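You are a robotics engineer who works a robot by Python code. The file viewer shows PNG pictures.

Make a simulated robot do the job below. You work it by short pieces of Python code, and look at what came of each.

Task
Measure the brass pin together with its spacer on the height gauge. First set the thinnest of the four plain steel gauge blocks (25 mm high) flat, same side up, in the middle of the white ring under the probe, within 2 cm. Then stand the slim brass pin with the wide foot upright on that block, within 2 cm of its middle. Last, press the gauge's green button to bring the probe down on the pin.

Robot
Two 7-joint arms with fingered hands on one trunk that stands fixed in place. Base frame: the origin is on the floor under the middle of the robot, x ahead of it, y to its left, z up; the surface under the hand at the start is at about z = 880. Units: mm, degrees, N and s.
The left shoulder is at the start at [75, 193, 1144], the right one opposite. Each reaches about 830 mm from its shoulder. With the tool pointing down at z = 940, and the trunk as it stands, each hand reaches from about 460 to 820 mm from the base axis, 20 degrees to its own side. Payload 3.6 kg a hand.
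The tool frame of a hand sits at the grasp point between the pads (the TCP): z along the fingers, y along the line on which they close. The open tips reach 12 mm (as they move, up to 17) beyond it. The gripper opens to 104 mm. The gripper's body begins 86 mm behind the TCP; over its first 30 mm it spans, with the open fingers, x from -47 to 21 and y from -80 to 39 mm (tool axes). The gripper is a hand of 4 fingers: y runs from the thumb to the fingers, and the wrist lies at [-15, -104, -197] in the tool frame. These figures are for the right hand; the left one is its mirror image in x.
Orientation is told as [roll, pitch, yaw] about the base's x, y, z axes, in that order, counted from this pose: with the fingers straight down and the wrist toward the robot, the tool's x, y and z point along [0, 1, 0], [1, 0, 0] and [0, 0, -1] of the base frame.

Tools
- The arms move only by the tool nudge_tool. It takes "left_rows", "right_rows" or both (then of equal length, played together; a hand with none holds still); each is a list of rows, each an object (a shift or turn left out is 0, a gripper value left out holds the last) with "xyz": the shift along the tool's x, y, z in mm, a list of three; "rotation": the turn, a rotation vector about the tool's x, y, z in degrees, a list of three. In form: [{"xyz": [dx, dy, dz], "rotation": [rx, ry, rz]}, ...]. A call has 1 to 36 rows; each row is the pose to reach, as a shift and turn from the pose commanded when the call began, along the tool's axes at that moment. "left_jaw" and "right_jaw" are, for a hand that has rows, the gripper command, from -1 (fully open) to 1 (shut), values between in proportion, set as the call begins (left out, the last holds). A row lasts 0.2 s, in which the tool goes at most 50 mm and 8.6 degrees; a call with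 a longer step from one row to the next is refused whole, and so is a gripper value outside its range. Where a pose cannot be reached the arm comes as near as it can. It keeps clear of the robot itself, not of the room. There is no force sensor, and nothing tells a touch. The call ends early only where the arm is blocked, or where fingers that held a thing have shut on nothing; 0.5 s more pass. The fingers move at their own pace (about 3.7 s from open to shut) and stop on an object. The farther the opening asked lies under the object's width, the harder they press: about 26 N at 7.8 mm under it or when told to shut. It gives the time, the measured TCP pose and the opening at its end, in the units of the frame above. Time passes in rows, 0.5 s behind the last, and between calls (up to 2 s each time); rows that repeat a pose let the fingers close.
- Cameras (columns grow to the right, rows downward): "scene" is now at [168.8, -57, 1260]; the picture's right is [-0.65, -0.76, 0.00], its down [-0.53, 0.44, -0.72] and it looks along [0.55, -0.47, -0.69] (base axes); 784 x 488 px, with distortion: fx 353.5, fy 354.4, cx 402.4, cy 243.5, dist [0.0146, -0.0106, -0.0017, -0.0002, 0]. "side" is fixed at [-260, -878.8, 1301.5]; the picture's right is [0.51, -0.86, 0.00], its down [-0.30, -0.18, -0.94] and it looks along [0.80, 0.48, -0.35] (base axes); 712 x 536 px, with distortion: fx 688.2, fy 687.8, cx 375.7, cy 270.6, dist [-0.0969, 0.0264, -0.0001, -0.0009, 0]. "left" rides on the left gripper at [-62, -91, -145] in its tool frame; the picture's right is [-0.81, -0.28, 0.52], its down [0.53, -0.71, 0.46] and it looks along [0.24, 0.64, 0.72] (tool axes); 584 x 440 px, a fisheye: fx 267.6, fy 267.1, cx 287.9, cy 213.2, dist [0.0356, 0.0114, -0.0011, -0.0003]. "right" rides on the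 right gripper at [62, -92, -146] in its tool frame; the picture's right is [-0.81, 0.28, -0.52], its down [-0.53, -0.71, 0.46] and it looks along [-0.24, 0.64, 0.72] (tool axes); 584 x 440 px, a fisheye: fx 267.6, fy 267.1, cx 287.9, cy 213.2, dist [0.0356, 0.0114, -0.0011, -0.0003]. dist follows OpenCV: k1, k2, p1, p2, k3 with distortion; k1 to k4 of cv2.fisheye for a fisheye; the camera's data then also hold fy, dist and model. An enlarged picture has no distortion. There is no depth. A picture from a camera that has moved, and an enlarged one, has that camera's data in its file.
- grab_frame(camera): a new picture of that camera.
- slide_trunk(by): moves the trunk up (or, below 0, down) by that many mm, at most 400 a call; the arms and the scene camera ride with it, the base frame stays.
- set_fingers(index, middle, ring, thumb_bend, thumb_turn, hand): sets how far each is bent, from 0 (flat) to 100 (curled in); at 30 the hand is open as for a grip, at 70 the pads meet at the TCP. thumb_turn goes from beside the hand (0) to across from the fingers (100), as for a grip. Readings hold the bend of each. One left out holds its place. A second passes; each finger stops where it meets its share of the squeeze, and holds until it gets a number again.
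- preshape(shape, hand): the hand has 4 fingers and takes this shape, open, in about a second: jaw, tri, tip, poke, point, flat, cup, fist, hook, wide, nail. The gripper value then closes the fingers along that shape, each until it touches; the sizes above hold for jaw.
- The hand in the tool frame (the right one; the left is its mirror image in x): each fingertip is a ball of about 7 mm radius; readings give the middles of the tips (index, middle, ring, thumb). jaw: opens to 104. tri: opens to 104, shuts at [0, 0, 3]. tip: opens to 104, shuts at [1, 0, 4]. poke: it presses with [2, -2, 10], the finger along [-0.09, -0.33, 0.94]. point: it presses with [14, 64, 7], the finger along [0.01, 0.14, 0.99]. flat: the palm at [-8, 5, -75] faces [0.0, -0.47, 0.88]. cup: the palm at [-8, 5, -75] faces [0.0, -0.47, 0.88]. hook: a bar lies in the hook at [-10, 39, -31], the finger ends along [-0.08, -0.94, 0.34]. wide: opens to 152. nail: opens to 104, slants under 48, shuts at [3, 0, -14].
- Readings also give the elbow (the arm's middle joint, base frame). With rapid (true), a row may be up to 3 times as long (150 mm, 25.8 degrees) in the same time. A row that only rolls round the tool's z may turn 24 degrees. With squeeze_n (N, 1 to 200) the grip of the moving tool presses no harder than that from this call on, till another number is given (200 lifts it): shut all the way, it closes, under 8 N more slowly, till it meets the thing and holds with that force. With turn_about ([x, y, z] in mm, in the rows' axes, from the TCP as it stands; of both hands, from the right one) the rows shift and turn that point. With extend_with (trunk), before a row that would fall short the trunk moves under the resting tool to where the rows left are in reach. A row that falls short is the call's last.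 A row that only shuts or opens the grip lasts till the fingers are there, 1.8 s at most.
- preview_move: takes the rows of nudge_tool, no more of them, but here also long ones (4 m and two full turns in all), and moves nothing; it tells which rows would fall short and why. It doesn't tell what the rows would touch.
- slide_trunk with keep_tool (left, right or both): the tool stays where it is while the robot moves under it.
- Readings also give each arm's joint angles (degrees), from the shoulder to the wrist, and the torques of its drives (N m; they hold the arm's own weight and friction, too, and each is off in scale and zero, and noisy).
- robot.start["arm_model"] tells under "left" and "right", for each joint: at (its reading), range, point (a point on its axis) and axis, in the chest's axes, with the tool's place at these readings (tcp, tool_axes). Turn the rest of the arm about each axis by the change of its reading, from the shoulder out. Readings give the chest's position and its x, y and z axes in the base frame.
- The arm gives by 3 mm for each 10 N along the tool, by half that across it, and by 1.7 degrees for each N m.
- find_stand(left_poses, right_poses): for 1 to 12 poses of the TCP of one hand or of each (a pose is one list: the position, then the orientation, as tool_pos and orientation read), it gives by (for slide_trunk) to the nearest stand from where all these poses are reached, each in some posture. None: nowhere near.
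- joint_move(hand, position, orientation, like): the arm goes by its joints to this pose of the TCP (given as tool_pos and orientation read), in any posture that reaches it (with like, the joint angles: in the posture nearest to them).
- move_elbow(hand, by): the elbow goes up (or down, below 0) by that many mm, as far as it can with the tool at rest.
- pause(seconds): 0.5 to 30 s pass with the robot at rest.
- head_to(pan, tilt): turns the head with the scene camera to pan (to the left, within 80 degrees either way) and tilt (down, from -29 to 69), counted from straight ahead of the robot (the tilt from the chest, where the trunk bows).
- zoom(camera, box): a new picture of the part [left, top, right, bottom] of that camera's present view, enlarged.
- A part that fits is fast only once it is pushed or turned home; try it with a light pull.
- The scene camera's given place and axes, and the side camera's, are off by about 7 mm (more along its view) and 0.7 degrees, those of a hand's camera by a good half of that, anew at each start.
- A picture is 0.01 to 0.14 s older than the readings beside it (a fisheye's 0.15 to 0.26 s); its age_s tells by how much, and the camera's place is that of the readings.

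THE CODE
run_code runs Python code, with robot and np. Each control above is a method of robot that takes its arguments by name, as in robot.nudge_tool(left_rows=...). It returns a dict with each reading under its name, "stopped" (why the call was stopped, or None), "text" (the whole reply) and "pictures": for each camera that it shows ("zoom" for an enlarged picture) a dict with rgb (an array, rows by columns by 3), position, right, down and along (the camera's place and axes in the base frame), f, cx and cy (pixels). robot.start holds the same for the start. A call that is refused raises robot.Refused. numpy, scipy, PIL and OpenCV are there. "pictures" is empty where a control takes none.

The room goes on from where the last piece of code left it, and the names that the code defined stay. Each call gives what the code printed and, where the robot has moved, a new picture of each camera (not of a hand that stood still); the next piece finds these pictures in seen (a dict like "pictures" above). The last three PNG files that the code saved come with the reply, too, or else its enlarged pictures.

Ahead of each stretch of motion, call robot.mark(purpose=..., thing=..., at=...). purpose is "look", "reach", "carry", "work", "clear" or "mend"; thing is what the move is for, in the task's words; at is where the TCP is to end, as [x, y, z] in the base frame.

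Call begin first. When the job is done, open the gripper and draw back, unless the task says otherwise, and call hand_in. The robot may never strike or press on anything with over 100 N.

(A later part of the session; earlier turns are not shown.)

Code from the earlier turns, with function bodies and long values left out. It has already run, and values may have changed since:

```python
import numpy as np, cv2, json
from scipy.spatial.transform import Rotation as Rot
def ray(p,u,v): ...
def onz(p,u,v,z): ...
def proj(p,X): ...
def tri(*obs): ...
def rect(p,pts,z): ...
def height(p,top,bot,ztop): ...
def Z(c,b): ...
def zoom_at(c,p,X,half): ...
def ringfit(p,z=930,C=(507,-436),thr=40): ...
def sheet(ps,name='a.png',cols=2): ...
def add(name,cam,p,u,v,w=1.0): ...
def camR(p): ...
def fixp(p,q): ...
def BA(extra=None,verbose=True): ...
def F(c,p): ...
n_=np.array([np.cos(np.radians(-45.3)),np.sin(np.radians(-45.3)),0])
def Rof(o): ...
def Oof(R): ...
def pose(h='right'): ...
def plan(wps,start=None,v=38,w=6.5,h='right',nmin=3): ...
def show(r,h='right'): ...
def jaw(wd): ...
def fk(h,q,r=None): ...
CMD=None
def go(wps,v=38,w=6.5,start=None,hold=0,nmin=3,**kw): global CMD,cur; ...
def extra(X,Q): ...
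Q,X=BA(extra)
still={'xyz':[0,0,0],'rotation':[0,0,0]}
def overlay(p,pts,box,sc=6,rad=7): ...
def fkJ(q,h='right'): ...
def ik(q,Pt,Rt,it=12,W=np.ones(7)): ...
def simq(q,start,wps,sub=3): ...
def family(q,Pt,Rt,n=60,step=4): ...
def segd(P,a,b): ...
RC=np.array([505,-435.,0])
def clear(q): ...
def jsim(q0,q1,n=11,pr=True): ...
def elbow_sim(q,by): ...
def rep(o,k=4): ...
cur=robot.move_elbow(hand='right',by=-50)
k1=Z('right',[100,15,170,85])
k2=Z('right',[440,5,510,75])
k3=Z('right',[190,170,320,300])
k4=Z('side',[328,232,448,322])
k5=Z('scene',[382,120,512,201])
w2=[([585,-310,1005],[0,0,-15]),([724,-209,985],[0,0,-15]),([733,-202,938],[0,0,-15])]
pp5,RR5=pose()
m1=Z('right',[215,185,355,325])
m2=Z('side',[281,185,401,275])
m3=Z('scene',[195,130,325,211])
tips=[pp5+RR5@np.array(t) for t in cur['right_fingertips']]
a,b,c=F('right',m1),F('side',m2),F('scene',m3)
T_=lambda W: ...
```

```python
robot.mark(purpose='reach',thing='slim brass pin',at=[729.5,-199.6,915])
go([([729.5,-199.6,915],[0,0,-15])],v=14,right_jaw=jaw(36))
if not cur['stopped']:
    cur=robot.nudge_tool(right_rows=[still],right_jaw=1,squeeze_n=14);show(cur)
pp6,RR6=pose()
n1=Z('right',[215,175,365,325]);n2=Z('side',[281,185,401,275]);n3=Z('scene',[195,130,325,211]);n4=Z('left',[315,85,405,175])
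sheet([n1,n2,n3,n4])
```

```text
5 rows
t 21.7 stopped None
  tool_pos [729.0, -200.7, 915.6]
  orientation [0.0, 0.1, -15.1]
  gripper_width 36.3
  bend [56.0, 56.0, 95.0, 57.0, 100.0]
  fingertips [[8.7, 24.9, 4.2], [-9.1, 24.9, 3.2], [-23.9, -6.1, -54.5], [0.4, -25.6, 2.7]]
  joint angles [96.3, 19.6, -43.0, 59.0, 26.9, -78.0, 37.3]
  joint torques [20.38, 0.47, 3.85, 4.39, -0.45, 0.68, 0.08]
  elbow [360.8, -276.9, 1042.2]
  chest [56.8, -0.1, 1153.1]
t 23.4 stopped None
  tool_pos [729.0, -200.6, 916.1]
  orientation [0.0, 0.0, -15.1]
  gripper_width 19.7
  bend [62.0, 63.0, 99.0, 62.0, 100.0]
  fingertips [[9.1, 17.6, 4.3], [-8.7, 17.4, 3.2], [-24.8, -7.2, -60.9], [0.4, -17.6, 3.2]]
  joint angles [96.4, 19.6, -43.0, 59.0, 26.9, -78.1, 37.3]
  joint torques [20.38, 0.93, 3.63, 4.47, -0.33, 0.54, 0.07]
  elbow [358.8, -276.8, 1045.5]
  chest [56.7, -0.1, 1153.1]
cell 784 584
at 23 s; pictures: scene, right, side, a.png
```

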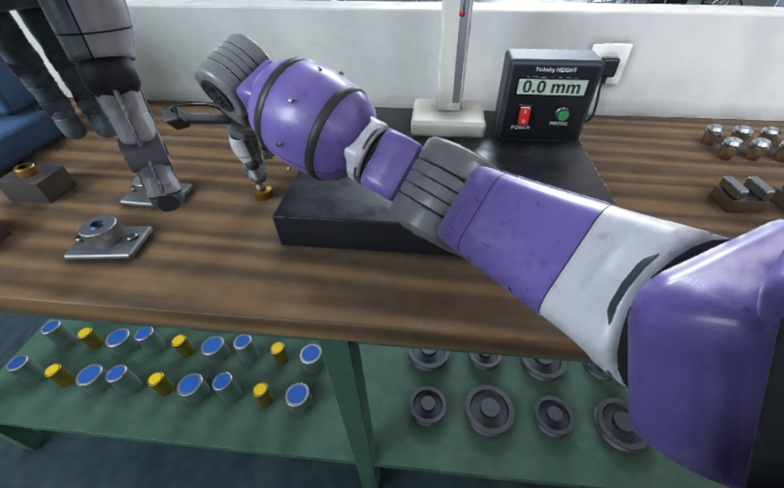

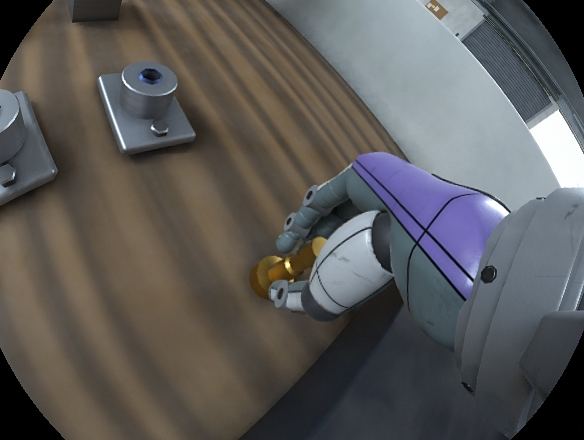

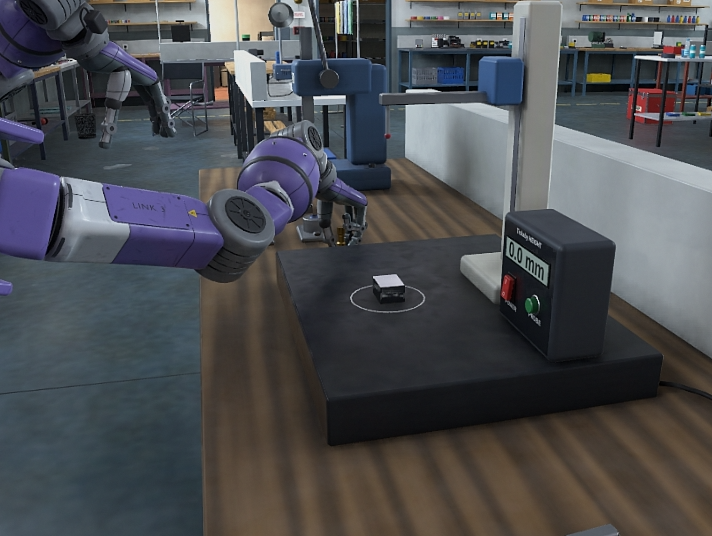

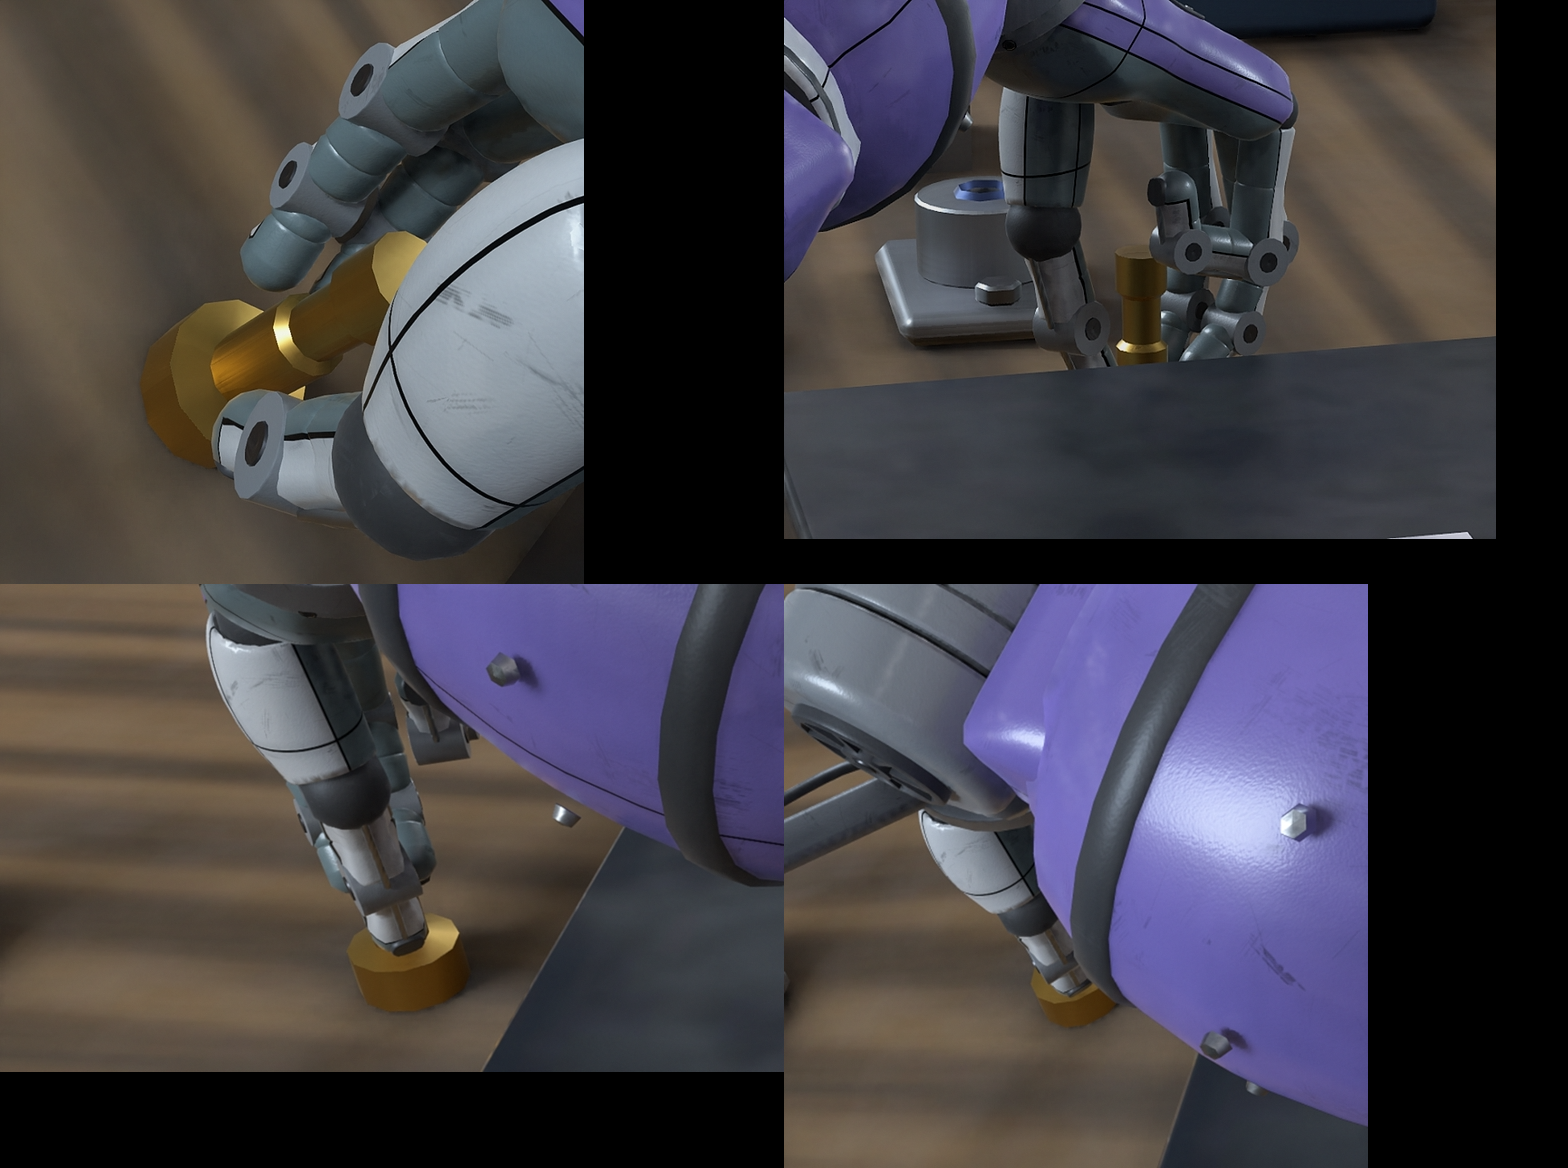

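```python
print(cur['text'])
r=robot.zoom(camera='right',box=[240,215,340,315]);print(r['text'],r.keys())
```

```text
time: 23.4
left_tool_pos: [415.2, -59.0, 1148.4]
left_orientation: [0.0, 0.0, -0.1]
left_gripper_width: 103.8
left_shape: jaw
left_bend: [30.0, 30.0, 30.0, 30.0, 97.0]
left_fingertips: [[-6.5, 58.5, 3.0], [10.9, 59.3, 3.7], [27.6, 60.5, 0.1], [-0.4, -58.8, 1.9]]
left_joint angles: [136.5, 10.1, -66.0, 110.4, 76.7, -115.1, 93.1]
left_joint torques: [13.11, 1.18, 5.92, -1.66, -0.66, 0.02, 0.08]
left_elbow: [370.2, 220.8, 1243.4]
right_tool_pos: [729.0, -200.6, 916.1]
right_orientation: [0.0, 0.0, -15.1]
right_gripper_width: 19.7
right_shape: tri
right_bend: [62.0, 63.0, 99.0, 62.0, 100.0]
right_fingertips: [[9.1, 17.6, 4.3], [-8.7, 17.4, 3.2], [-24.8, -7.2, -60.9], [0.4, -17.6, 3.2]]
right_joint angles: [96.4, 19.6, -43.0, 59.0, 26.9, -78.1, 37.3]
right_joint torques: [20.38, 0.93, 3.63, 4.47, -0.33, 0.54, 0.07]
right_elbow: [358.8, -276.8, 1045.5]
right joints allow a turn about the tool's z of: [50.0, -60.0]
trunk travel left (down, up): [-377.0, 159.0]
chest position: [56.7, -0.1, 1153.1]
chest axes: [[0.8668, 0.0, -0.4986], [0.0, 1.0, 0.0], [0.4986, 0.0, 0.8668]]
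head pan, tilt: [-40.2, 43.6]
5.51 times; it has an f, cx and cy of its own dict_keys(['stopped', 'text', '5.51 times; it has an f, cx and cy of its own', 'pictures'])
at 23 s; pictures: 128_zoom.png
```

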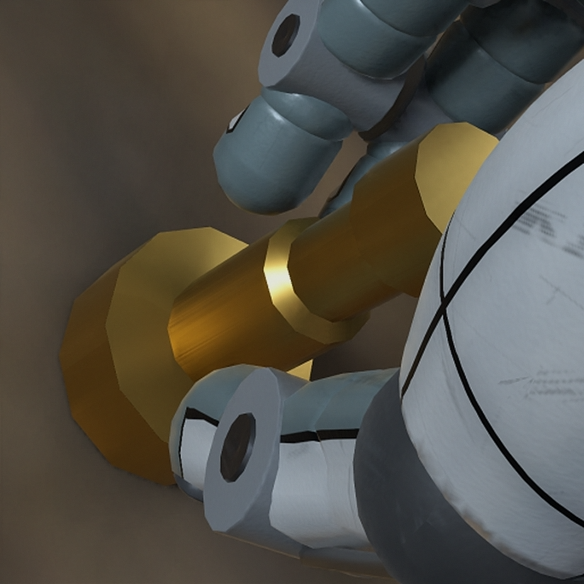

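```python
cur=robot.nudge_tool(right_rows=[still],right_jaw=1,squeeze_n=18);show(cur)
n1=Z('right',[240,215,340,315])
```

```text
t 24.1 stopped None
  tool_pos [728.9, -200.7, 916.0]
  orientation [0.0, 0.0, -15.1]
  gripper_width 19.6
  bend [63.0, 63.0, 100.0, 63.0, 100.0]
  fingertips [[9.1, 17.6, 4.3], [-8.6, 16.2, 4.0], [-24.8, -5.0, -64.7], [0.9, -16.9, 2.6]]
  joint angles [96.4, 19.6, -43.0, 59.0, 26.9, -78.1, 37.3]
  joint torques [20.16, 0.74, 3.65, 4.43, -0.28, 0.62, 0.1]
  elbow [358.8, -276.8, 1045.5]
  chest [56.7, -0.1, 1153.1]
at 24 s; pictures: scene, side, 130_zoom.png
```

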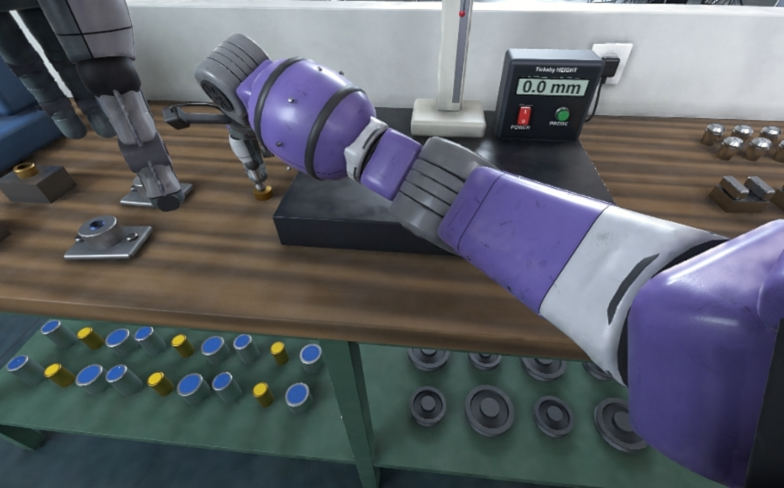

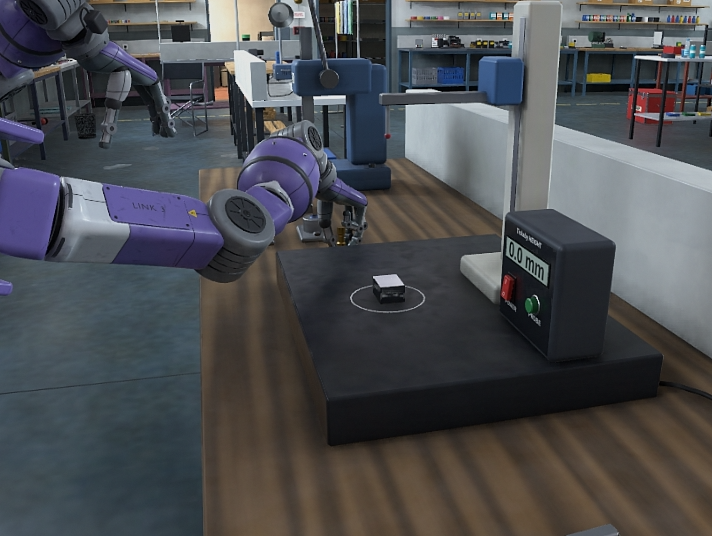

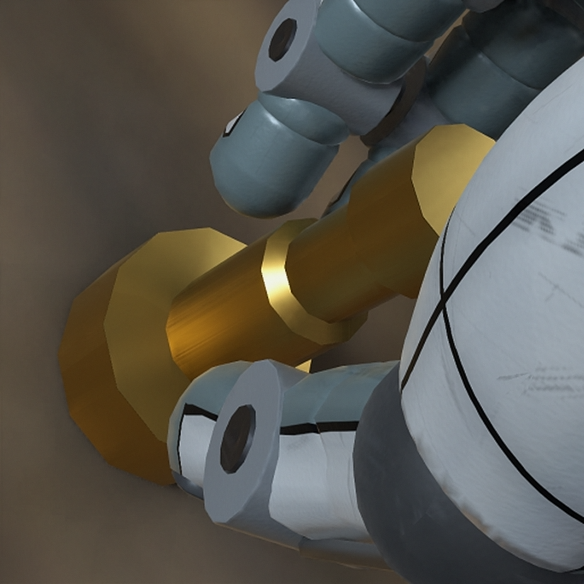

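```python
robot.mark(purpose='carry',thing='slim brass pin',at=[505,-436,1000])
go([([729.5,-199.6,940],[0,0,-15])],v=12)
n1b=Z('right',[240,215,340,315]);n2=Z('side',[281,185,401,275]);n3=Z('scene',[195,130,325,211])
```

```text
5 rows
t 25.6 stopped None
  tool_pos [728.4, -199.5, 940.6]
  orientation [0.0, 0.1, -15.1]
  gripper_width 19.3
  bend [63.0, 63.0, 100.0, 63.0, 100.0]
  fingertips [[9.3, 16.9, 2.6], [-8.6, 16.2, 4.0], [-25.0, -3.9, -65.9], [0.9, -16.9, 2.6]]
  joint angles [98.5, 19.5, -42.3, 59.7, 27.5, -81.0, 36.6]
  joint torques [22.23, 0.69, 4.05, 4.77, -0.46, 0.63, 0.06]
  elbow [364.0, -277.5, 1051.9]
  chest [56.9, -0.1, 1153.1]
at 26 s; pictures: scene, right, side, 133_zoom.png, 134_zoom.png, 135_zoom.png
```

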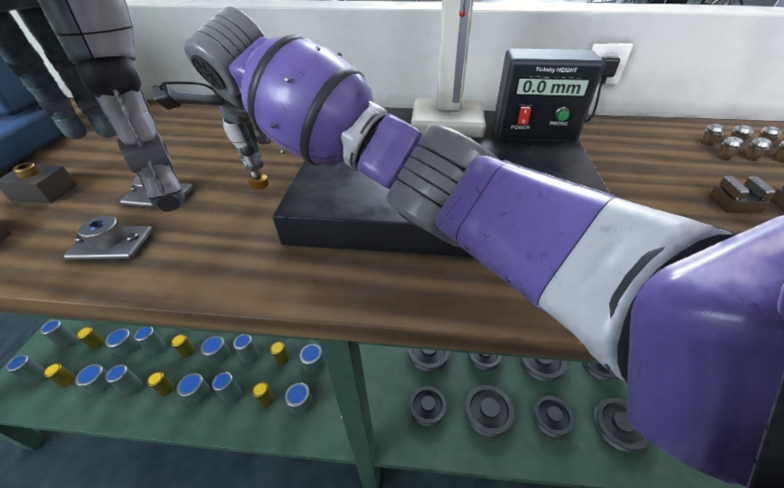

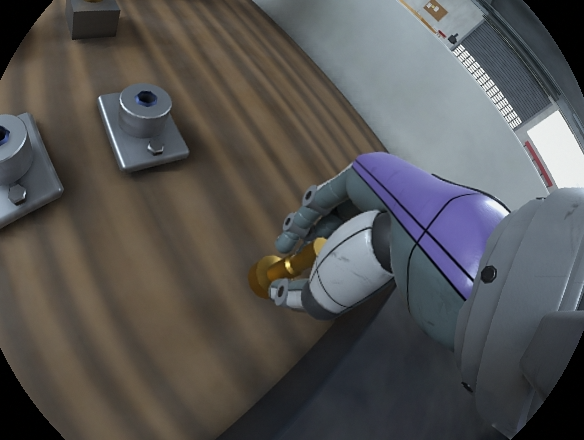

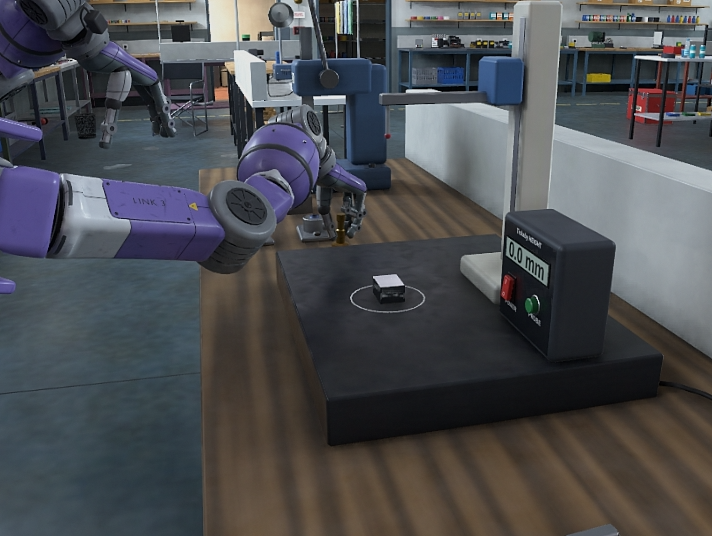

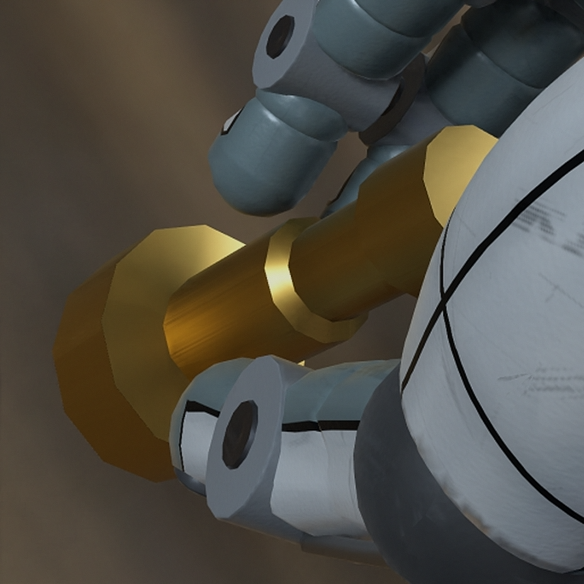

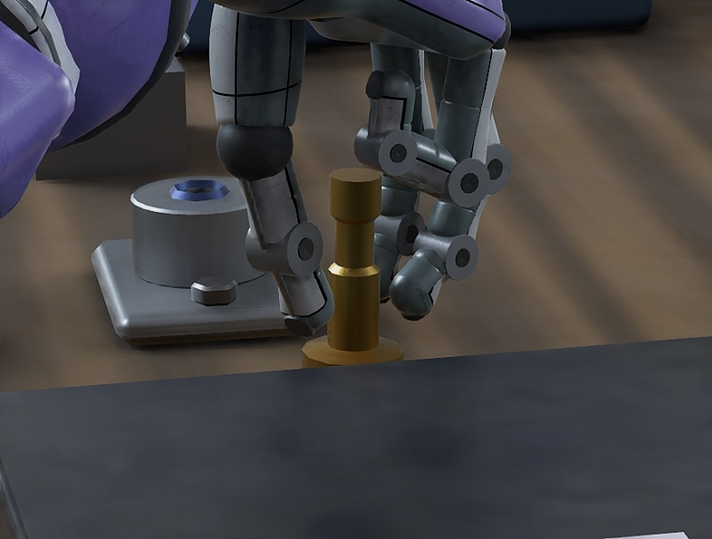

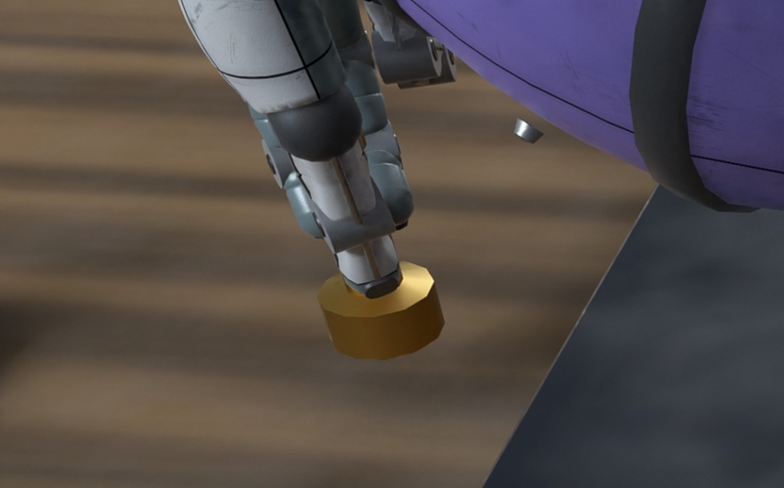

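```python
w3=[([722,-203,992],[0,0,-16]),([600,-295,1014],[0,0,-32]),([504.5,-435.5,1012],[0,0,-45])]
o3=simq(np.array(cur['right_joint angles']),CMD,w3,sub=2);rep(o3,3)
t=robot.preview_move(right_rows=plan(w3,start=CMD,v=30)[0])['text'];print(t)
if t.startswith('every row') and min(clear(q)[0] for q in o3)>8:
    robot.mark(purpose='carry',thing='slim brass pin',at=[504.5,-435.5,1000])
    go(w3,v=30)
    pp7,RR7=pose()
    u1=Z('right',[220,205,340,325]);u2=Z('side',[328,215,448,305]);u3=Z('scene',[382,110,512,191])
```

```text
[ 99.  19. -42.  59.  28. -81.  36.] tcp [ 729. -200.  945.] probe 135 left 73 [ 363. -278. 1057.]
[103.  20. -41.  62.  29. -88.  37.] tcp [ 720. -204.  994.] probe 123 left 71 [ 367. -283. 1077.]
[ 99.  28. -39.  78.  29. -98.  44.] tcp [ 676. -233. 1008.] probe 102 left 89 [ 348. -321. 1062.]
[  94.   34.  -36.   90.   30. -106.   49.] tcp [ 632. -267. 1013.] probe 89 left 98 [ 325. -355. 1049.]
[  90.   41.  -32.  100.   31. -111.   53.] tcp [ 591. -305. 1014.] probe 78 left 106 [ 298. -387. 1042.]
[  85.   48.  -27.  106.   34. -113.   56.] tcp [ 556. -348. 1014.] probe 68 left 134 [ 266. -418. 1039.]
[  79.   56.  -21.  109.   38. -112.   57.] tcp [ 526. -394. 1013.] probe 30 left 173 [ 230. -446. 1043.]
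[  73.   62.  -15.  109.   41. -109.   57.] tcp [ 506. -433. 1012.] probe 14 left 199 [ 199. -465. 1050.]
[  72.   62.  -15.  109.   41. -109.   57.] tcp [ 505. -435. 1012.] probe 13 left 201 [ 197. -466. 1050.]
every row is in reach
right fingertips at the last pose, as now bent (base frame): [[523.0, -441.0, 1009.0], [509.0, -453.0, 1008.0], [484.0, -450.0, 1078.0], [493.0, -423.0, 1009.0]]
16 rows
t 29.1 stopped None
  tool_pos [505.2, -435.4, 1012.2]
  orientation [0.2, 0.0, -44.9]
  gripper_width 19.3
  bend [63.0, 63.0, 100.0, 63.0, 100.0]
  fingertips [[9.3, 16.9, 2.6], [-9.9, 15.7, 3.4], [-25.0, -3.9, -65.9], [-1.2, -16.5, 3.2]]
  joint angles [77.7, 68.7, -25.0, 109.5, 46.9, -103.8, 62.4]
  joint torques [11.85, 7.41, 6.38, 1.38, -0.7, 0.5, 0.11]
  elbow [187.0, -476.8, 1080.2]
  chest [56.9, -0.2, 1152.6]
at 29 s; pictures: scene, right, side, 139_zoom.png, 140_zoom.png, 141_zoom.png
```

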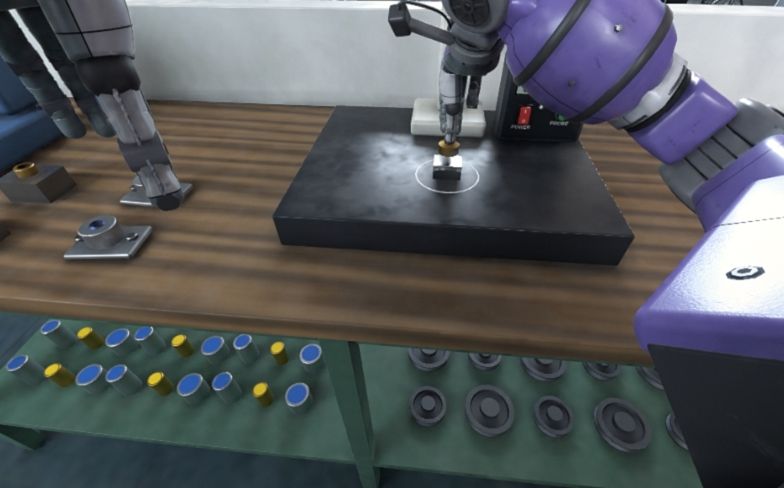

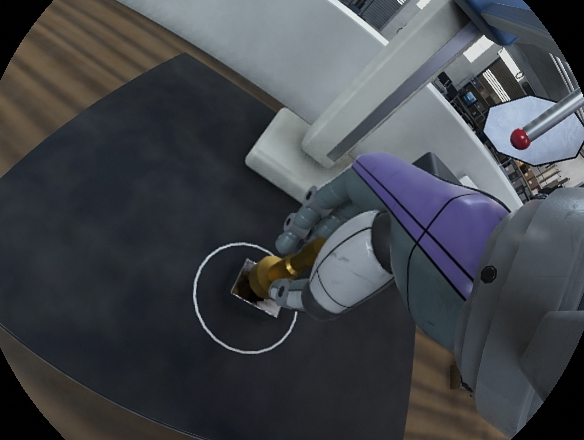

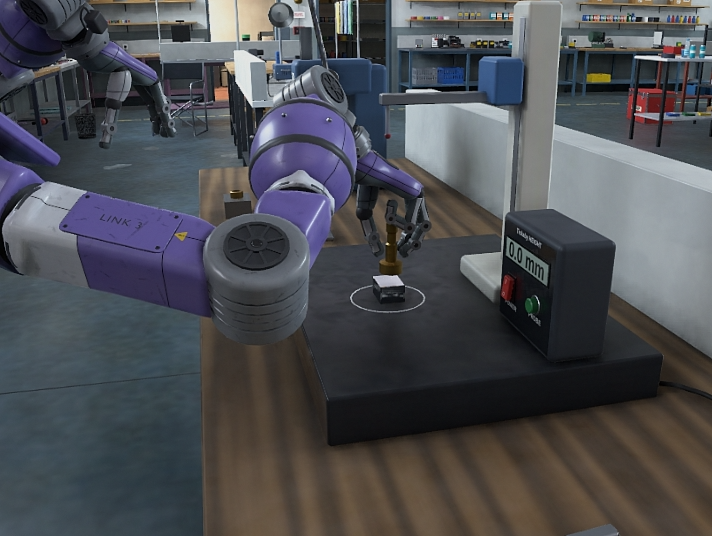

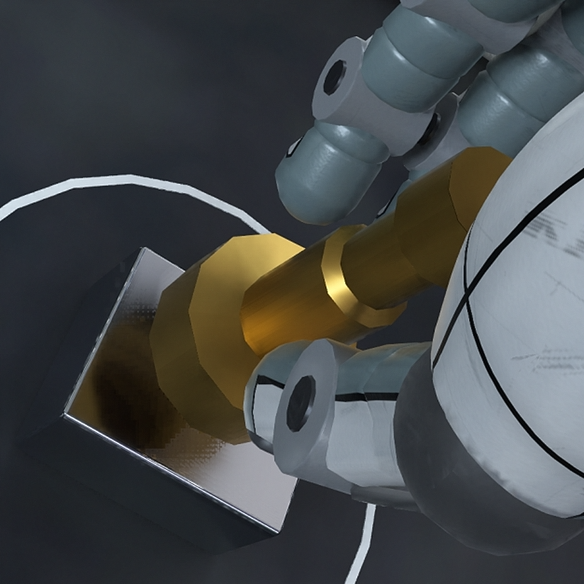

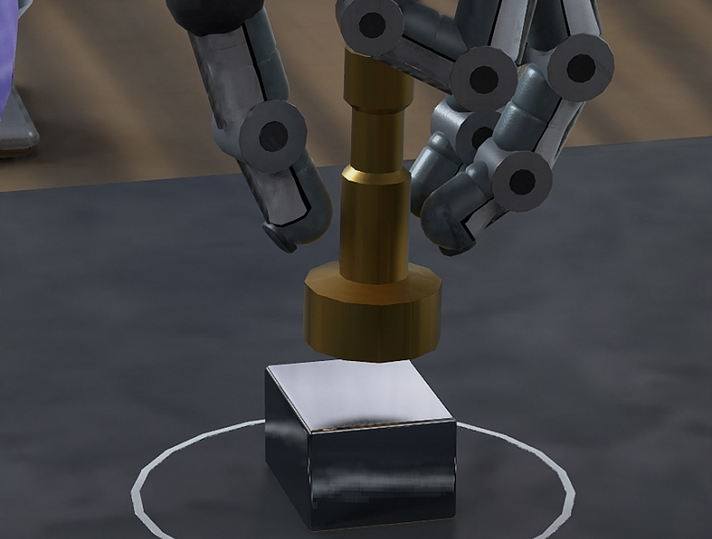

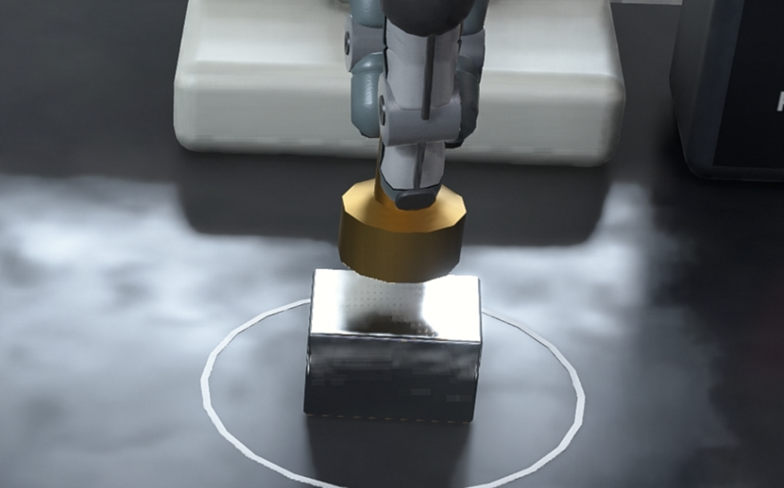

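```python
a,b,c=F('right',u1),F('side',u2),F('scene',u3)
ft=tri((b,373,283),(c,404,205));fb=tri((b,371.5,340),(c,400,255));print('foot top',ft,'foot bottom',fb)
bc=(tri((b,267,366),(c,309,333))[0]+tri((b,455,420),(c,479,276))[0])/2;print('block',bc,'ring',X['ring'],'tip',X['tip'])
sh=tri((a,362,277),(b,376,177));ft2=tri((a,278,322),(b,373,283));print('shoulder',sh,ft2)
for z in (0,13.5,40,69): print(z,proj(b,fb[0]+[0,0,z]).round(1),proj(c,fb[0]+[0,0,z]).round(1))
ax=sh[0]-ft2[0];print(np.degrees(RR7.T@ax/np.linalg.norm(ax)))
```

```text
foot top (array([ 510.1, -436.8,  988. ]), [0.2, 0.2]) foot bottom (array([ 509.7, -436.7,  974.1]), [0.2, 0.2])
block [ 507.7  -434.55  961.3 ] ring [ 506.09074458 -433.7979068   936.478216  ] tip [ 506.20184787 -434.23909214 1160.44069307]
shoulder (array([ 506. , -439.7, 1015.1]), [0.2, 0.2]) (array([ 506.2, -439.4,  989.7]), [0.4, 0.4])
0 [[372.2 339.2]] [[400.1 255.4]]
13.5 [[372.1 284.4]] [[404.6 208. ]]
40 [[372.  175.2]] [[413.7 110.1]]
69 [[371.9  53.2]] [[424.5  -5.1]]
[ -0.5977368    0.15809675 -57.29244336]
at 29 s; pictures: none, as the robot has not moved
```

```python
robot.mark(purpose='carry',thing='slim brass pin',at=[500.8,-433,998.2])
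go([([501.2,-433.2,1004],[-0.8,-1.2,-45]),([500.8,-433,998.2],[-0.8,-1.2,-45])],v=6)
u2b=Z('side',[328,215,448,305]);u3b=Z('scene',[382,110,512,191])
```

```text
5 rows
t 30.4 stopped None
  tool_pos [500.6, -433.1, 1000.4]
  orientation [-0.6, -1.3, -45.1]
  gripper_width 18.7
  bend [63.0, 63.0, 100.0, 63.0, 100.0]
  fingertips [[8.0, 17.1, 3.9], [-9.9, 15.7, 3.4], [-25.0, -3.9, -65.9], [-1.2, -16.5, 3.2]]
  joint angles [74.7, 69.8, -25.3, 111.9, 45.6, -102.4, 64.5]
  joint torques [10.24, 6.39, 4.58, 1.0, -0.19, 0.36, 0.06]
  elbow [178.4, -479.7, 1076.7]
  chest [56.6, 0.0, 1152.7]
at 30 s; pictures: scene, right, side, 144_zoom.png, 145_zoom.png
```

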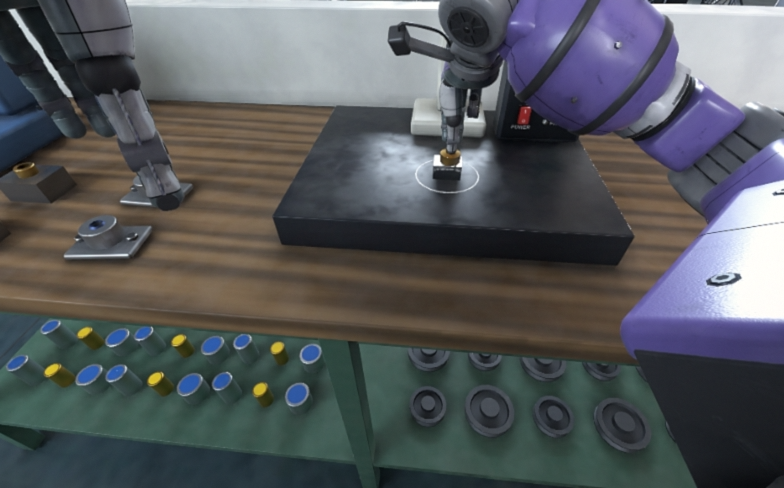

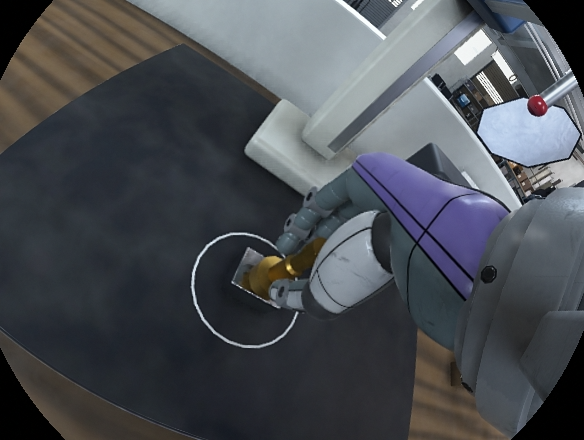

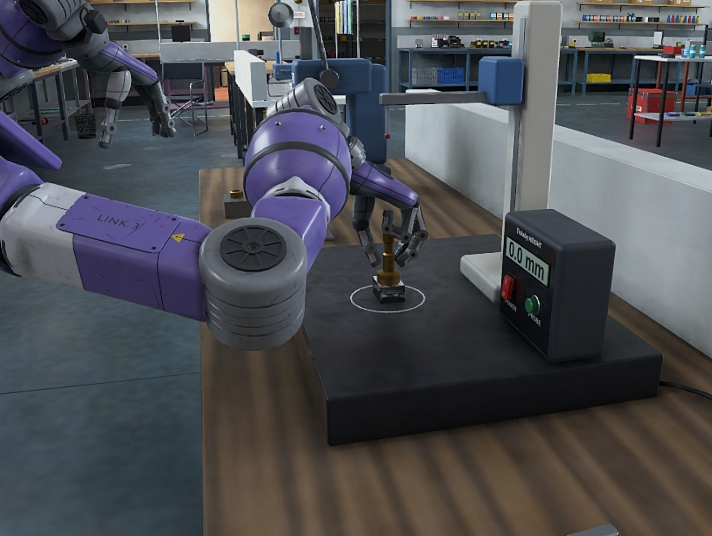

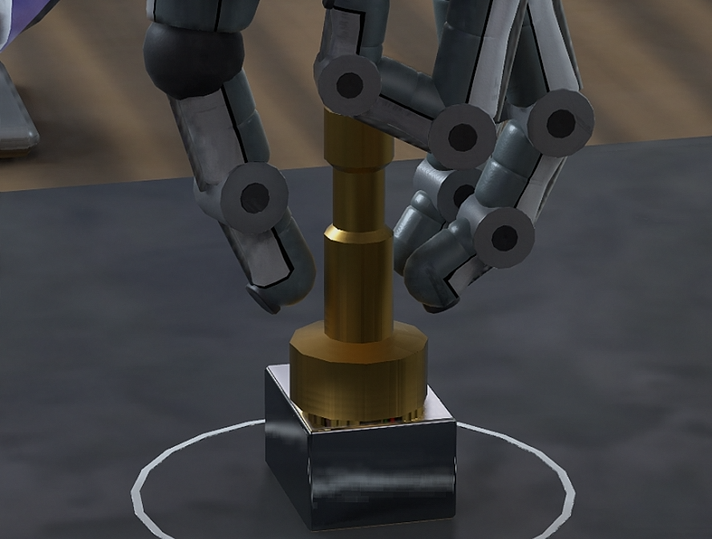

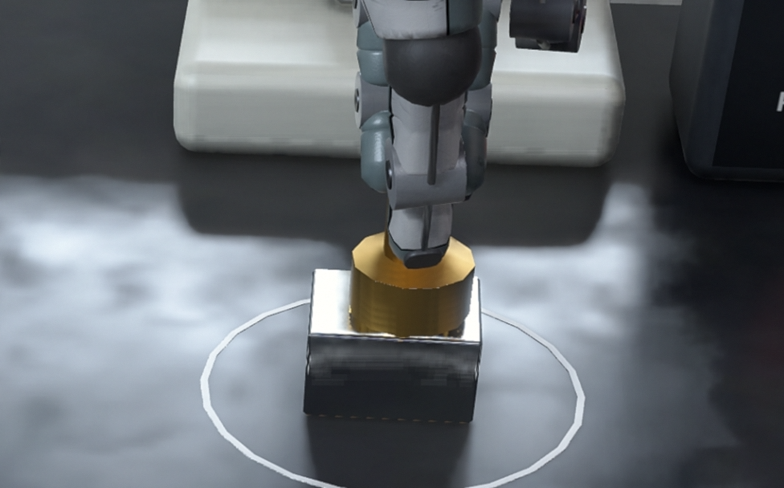

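```python
b,c=F('side',u2b),F('scene',u3b)
PF=tri((b,359,342),(c,413.5,260))[0];print('pin foot top',PF,'off block',np.linalg.norm((PF-bc)[:2]),'off probe',np.linalg.norm((PF-X['tip'])[:2]))
BT=np.array([447.8,-653.2,993]);qn=np.array(cur['right_joint angles'])
SH={'poke':(np.array([2,-2,10.]),np.array([-.09,-.33,.94])),'point':(np.array([14,64,7.]),np.array([.01,.14,.99]))}
fist=np.array([[x,y,z] for x in(-47,24) for y,z in((-52,-50),(-25,-12),(20,-12),(41,-35),(41,-90),(-80,-100))],float)
POST=np.array([[505,-436,z] for z in range(940,1215,15)]+[RC+n_*k+[0,0,z] for k in range(0,200,25) for z in (1075,1120,1165,1207)])
cands=[]
for sh,(tp,fd) in SH.items():
  for ro in range(0,91,10):
    for pi in range(-70,1,10):
      for ya in range(-120,1,10):
        R=Rof([0,0,ya])@Rot.from_rotvec([np.radians(pi),0,0]).as_matrix()@Rot.from_rotvec([0,0,np.radians(ro)]).as_matrix()
        ang=np.degrees(np.arccos((R@fd)@n_))
        if ang>42: continue
        P=BT-7*n_-R@(tp-7*fd);W=P+R@[-15,-104,-197];fp=P+fist@R.T
        rot=np.degrees(Rot.from_matrix(R@CMD[1].T).magnitude())
        if fp[:,2].min()<955 or W[2]<1040 or ((fp-BT)@n_).max()>-12: continue
        dp=min(segd(POST,W,P+R@[-10,-50,-115])-55,np.linalg.norm(POST-(P+R@[62,-92,-146]),axis=1).min()-30)
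        if dp<55: continue
        cands.append((round(ang+0.6*rot),sh,ro,pi,ya,round(ang),round(rot),round(dp),W.round(0).tolist(),round(fp[:,2].min()),R))
cands.sort(key=lambda x:x[0])
for sh in SH:
    for c_ in [x for x in cands if x[1]==sh][:6]: print(c_[:-1],Oof(c_[-1]).round(0))
```

```text
pin foot top [ 504.5 -436.3  975.2] off block 3.6472592449673944 off probe 2.6727565119226804
at 30 s; pictures: none, as the robot has not moved
```

```python
cands=[]
for sh,(tp,fd) in SH.items():
  for ro in range(0,121,10):
    for pi in range(-70,-19,5):
      for ya in range(-90,1,5):
        R=Rof([0,0,ya])@Rot.from_rotvec([np.radians(pi),0,0]).as_matrix()@Rot.from_rotvec([0,0,np.radians(ro)]).as_matrix()
        ang=np.degrees(np.arccos((R@fd)@n_))
        if ang>58: continue
        P=BT-7*n_-R@(tp-7*fd);W=P+R@[-15,-104,-197];fp=P+fist@R.T
        rot=np.degrees(Rot.from_matrix(R@CMD[1].T).magnitude())
        if fp[:,2].min()<950 or W[2]<1030 or ((fp-BT)@n_).max()>-5: continue
        dp=min(segd(POST,W,P+R@[-10,-50,-115])-55,np.linalg.norm(POST-(P+R@[62,-92,-146]),axis=1).min()-30)
        if dp<40: continue
        cands.append((round(ang+0.5*rot),sh,ro,pi,ya,round(ang),round(rot),round(dp),W.round(0).tolist(),round(fp[:,2].min()),round(((fp-BT)@n_).max()),P,R))
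cands.sort(key=lambda x:x[0])
for sh in SH:
    for c_ in [x for x in cands if x[1]==sh][:6]:
        P,R=c_[-2:]
        w=[([455,-478,1004],[0,-2,-45]),(P-35*n_,R),(P,R)]
        o=simq(qn,CMD,w,sub=2)
        print(c_[:-2],Oof(R).round(0),o[-1].round(0),fkJ(o[-1])[2][3].round(0))
```

```text
(85, 'poke', 90, -70, -50, 29, 113, 51, [398.0, -432.0, 1045.0], 952, -12) [  70.   -0. -140.] [  70.   84.  -54.  104.   12. -104.  185.] [ 124. -500. 1110.]
(86, 'poke', 90, -70, -45, 32, 109, 69, [379.0, -437.0, 1045.0], 952, -14) [  70.   -0. -135.] [ 71.  88. -58. 107.  12. -98. 187.] [ 109. -504. 1126.]
(87, 'poke', 60, -60, -45, 46, 82, 57, [354.0, -444.0, 1035.0], 953, -6) [  56.  -26. -119.] [ 65.  93. -57. 110.   4. -93. 161.] [  93. -505. 1143.]
(87, 'poke', 80, -65, -50, 36, 103, 53, [393.0, -434.0, 1046.0], 951, -12) [  65.   -9. -136.] [  67.   85.  -51.  105.   10. -103.  174.] [ 120. -501. 1112.]
(88, 'poke', 60, -60, -50, 45, 86, 45, [372.0, -437.0, 1035.0], 953, -7) [  56.  -26. -124.] [ 63.  89. -52. 108.   4. -99. 159.] [ 106. -504. 1126.]
(88, 'poke', 60, -60, -40, 48, 79, 70, [336.0, -453.0, 1035.0], 953, -6) [  56.  -26. -114.] [ 68.  96. -63. 112.   2. -87. 164.] [  80. -506. 1157.]
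(64, 'point', 0, -35, -50, 47, 34, 132, [260.0, -475.0, 1059.0], 952, -44) [  0. -35. -50.] [ 68. 113. -71. 121.   0. -56. 121.] [  23. -491. 1225.]
(64, 'point', 0, -35, -45, 47, 34, 150, [246.0, -492.0, 1059.0], 952, -45) [  0. -35. -45.] [ 74. 115. -77. 119.  -5. -48. 121.] [   7. -488. 1222.]
(64, 'point', 0, -35, -40, 47, 34, 167, [233.0, -510.0, 1059.0], 952, -39) [  0. -35. -40.] [ 82. 116. -84. 117.  -9. -40. 120.] [ -11. -486. 1214.]
(65, 'point', 0, -35, -55, 48, 35, 114, [276.0, -460.0, 1059.0], 952, -43) [ -0. -35. -55.] [ 62. 111. -64. 121.   5. -64. 120.] [  39. -494. 1222.]
(66, 'point', 0, -35, -35, 48, 35, 184, [222.0, -529.0, 1059.0], 952, -34) [ -0. -35. -35.] [ 91. 117. -90. 114. -13. -31. 118.] [ -28. -484. 1199.]
(66, 'point', 0, -30, -45, 52, 29, 148, [250.0, -497.0, 1080.0], 959, -43) [  0. -30. -45.] [ 73. 116. -73. 119.   6. -44. 113.] [   3. -485. 1230.]
at 30 s; pictures: none, as the robot has not moved
```

```python
OB=[0,-35,-52];RB=Rof(OB);tp,fd=SH['point']
PB=BT-7*n_-RB@(tp-7*fd);print('touch TCP',PB.round(1))
pre=PB-40*n_+[0,0,45]
w4=[([458,-476,1001],[0,-2,-45]),(pre,OB)]
t=robot.preview_move(right_rows=plan(w4+[(PB-15*n_,OB),(PB+6*n_,OB)],start=CMD,v=34)[0])['text'];print(t)
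print(plan(w4,start=CMD,v=32)[1].round(0))
robot.mark(purpose='clear',thing='slim brass pin',at=[458,-476,1001])
cur=robot.nudge_tool(right_rows=[still],right_jaw=jaw(54));show(cur)
if t.startswith('every row') and cur['right_gripper_width']>48:
    robot.mark(purpose='reach',thing="gauge's green button",at=PB.round(1).tolist())
    go(w4,v=32)
    cur=robot.preshape(shape='point',hand='right');show(cur)
```

```text
touch TCP [ 400.1 -616.1  956.9]
every row is in reach
right fingertips at the last pose, as now bent (base frame): [[421.0, -628.0, 964.0], [406.0, -639.0, 963.0], [359.0, -603.0, 1009.0], [397.0, -611.0, 945.0]]
[[ 495. -438.  999.   -0.    0.    0.]
 [ 479. -454. 1000.   -0.    1.    0.]
 [ 459. -475. 1001.   -1.    1.    0.]
 [ 439. -497. 1001.   -3.    1.    0.]
 [ 420. -520. 1002.   -7.    1.    1.]
 [ 405. -540. 1002.  -13.    0.    2.]
 [ 393. -556. 1002.  -19.   -0.    4.]
 [ 383. -570. 1002.  -25.   -1.    5.]
 [ 377. -580. 1002.  -30.   -1.    6.]
 [ 373. -586. 1002.  -33.   -1.    7.]
 [ 372. -588. 1002.  -34.   -1.    7.]]
t 32.0 stopped None
  tool_pos [501.4, -432.4, 999.1]
  orientation [-0.9, -1.1, -45.0]
  gripper_width 53.3
  bend [50.0, 49.0, 95.0, 50.0, 100.0]
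  fingertips [[8.1, 33.1, 4.1], [-8.5, 33.9, 3.5], [-25.5, -7.1, -55.1], [-0.1, -34.1, 2.9]]
  joint angles [74.6, 69.8, -25.4, 111.9, 45.6, -102.4, 64.6]
  joint torques [11.43, 8.24, 6.08, 1.35, -0.65, 0.39, 0.07]
  elbow [176.2, -480.7, 1077.8]
  chest [56.9, -0.1, 1152.6]
11 rows
t 34.4 stopped None
  tool_pos [371.2, -587.7, 1002.7]
  orientation [0.0, -35.0, -52.1]
  gripper_width 53.3
  bend [50.0, 49.0, 95.0, 49.0, 100.0]
  fingertips [[7.4, 33.5, 4.2], [-8.5, 33.9, 3.5], [-25.5, -7.1, -55.1], [-0.1, -34.1, 2.9]]
  joint angles [74.4, 120.3, -70.4, 131.8, 7.9, -61.5, 114.8]
  joint torques [2.62, 8.53, 5.74, -0.98, -0.89, -0.39, 0.09]
  elbow [-11.9, -475.3, 1245.9]
  chest [56.7, 0.0, 1152.9]
t 36.0 stopped None
  tool_pos [371.3, -587.6, 1002.5]
  orientation [-0.1, -35.0, -52.1]
  gripper_width 0.0
  bend [27.0, 98.0, 96.0, 100.0, 63.0]
  fingertips [[13.7, 64.1, 0.6], [-9.6, -8.3, -54.9], [-24.8, -9.9, -57.4], [17.5, 32.5, -25.1]]
  joint angles [74.3, 120.2, -70.3, 131.8, 8.0, -61.5, 114.6]
  joint torques [2.18, 9.47, 5.54, -0.91, -0.81, -0.31, 0.09]
  elbow [-11.9, -475.3, 1245.9]
  chest [56.8, -0.1, 1152.9]
at 36 s; pictures: scene, right, side
```

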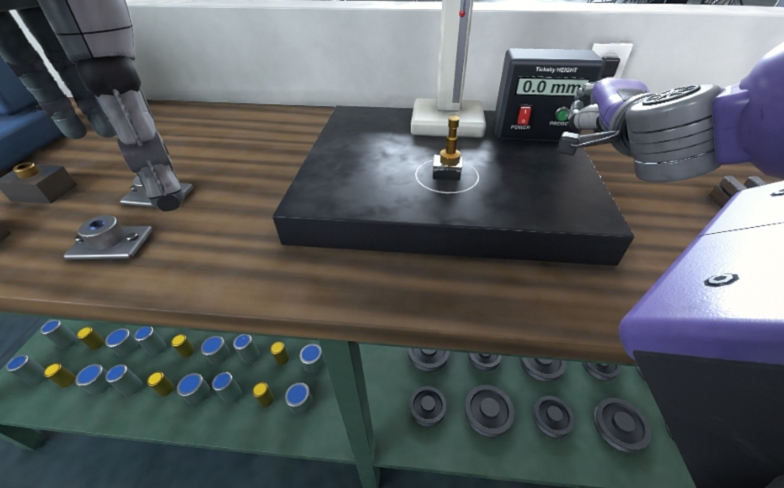

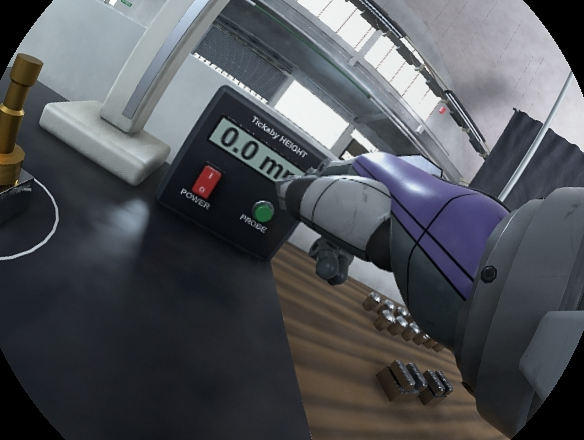

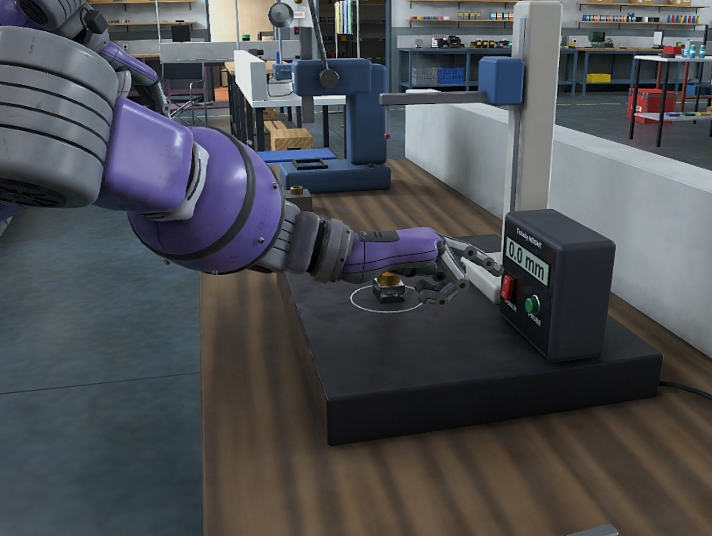

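```python
pp8,RR8=pose();it=pp8+RR8@np.array(cur['right_fingertips'][0]);print(it)
v1=Z('right',[225,145,325,245]);v2=Z('side',[430,235,550,325]);v3=Z('scene',[505,65,635,146])
for c,g in (('right',v1),('side',v2),('scene',v3)): print(c,proj(F(c,g),[X['btn'],it]).round(0).tolist())
```

```text
[ 414.5841072  -620.9002784  1038.75517235]
right [[204.0, 408.0], [425.0, 294.0]]
side [[585.0, 419.0], [366.0, 218.0]]
scene [[350.0, 304.0], [459.0, 206.0]]
at 36 s; pictures: 152_zoom.png, 153_zoom.png, 154_zoom.png
```

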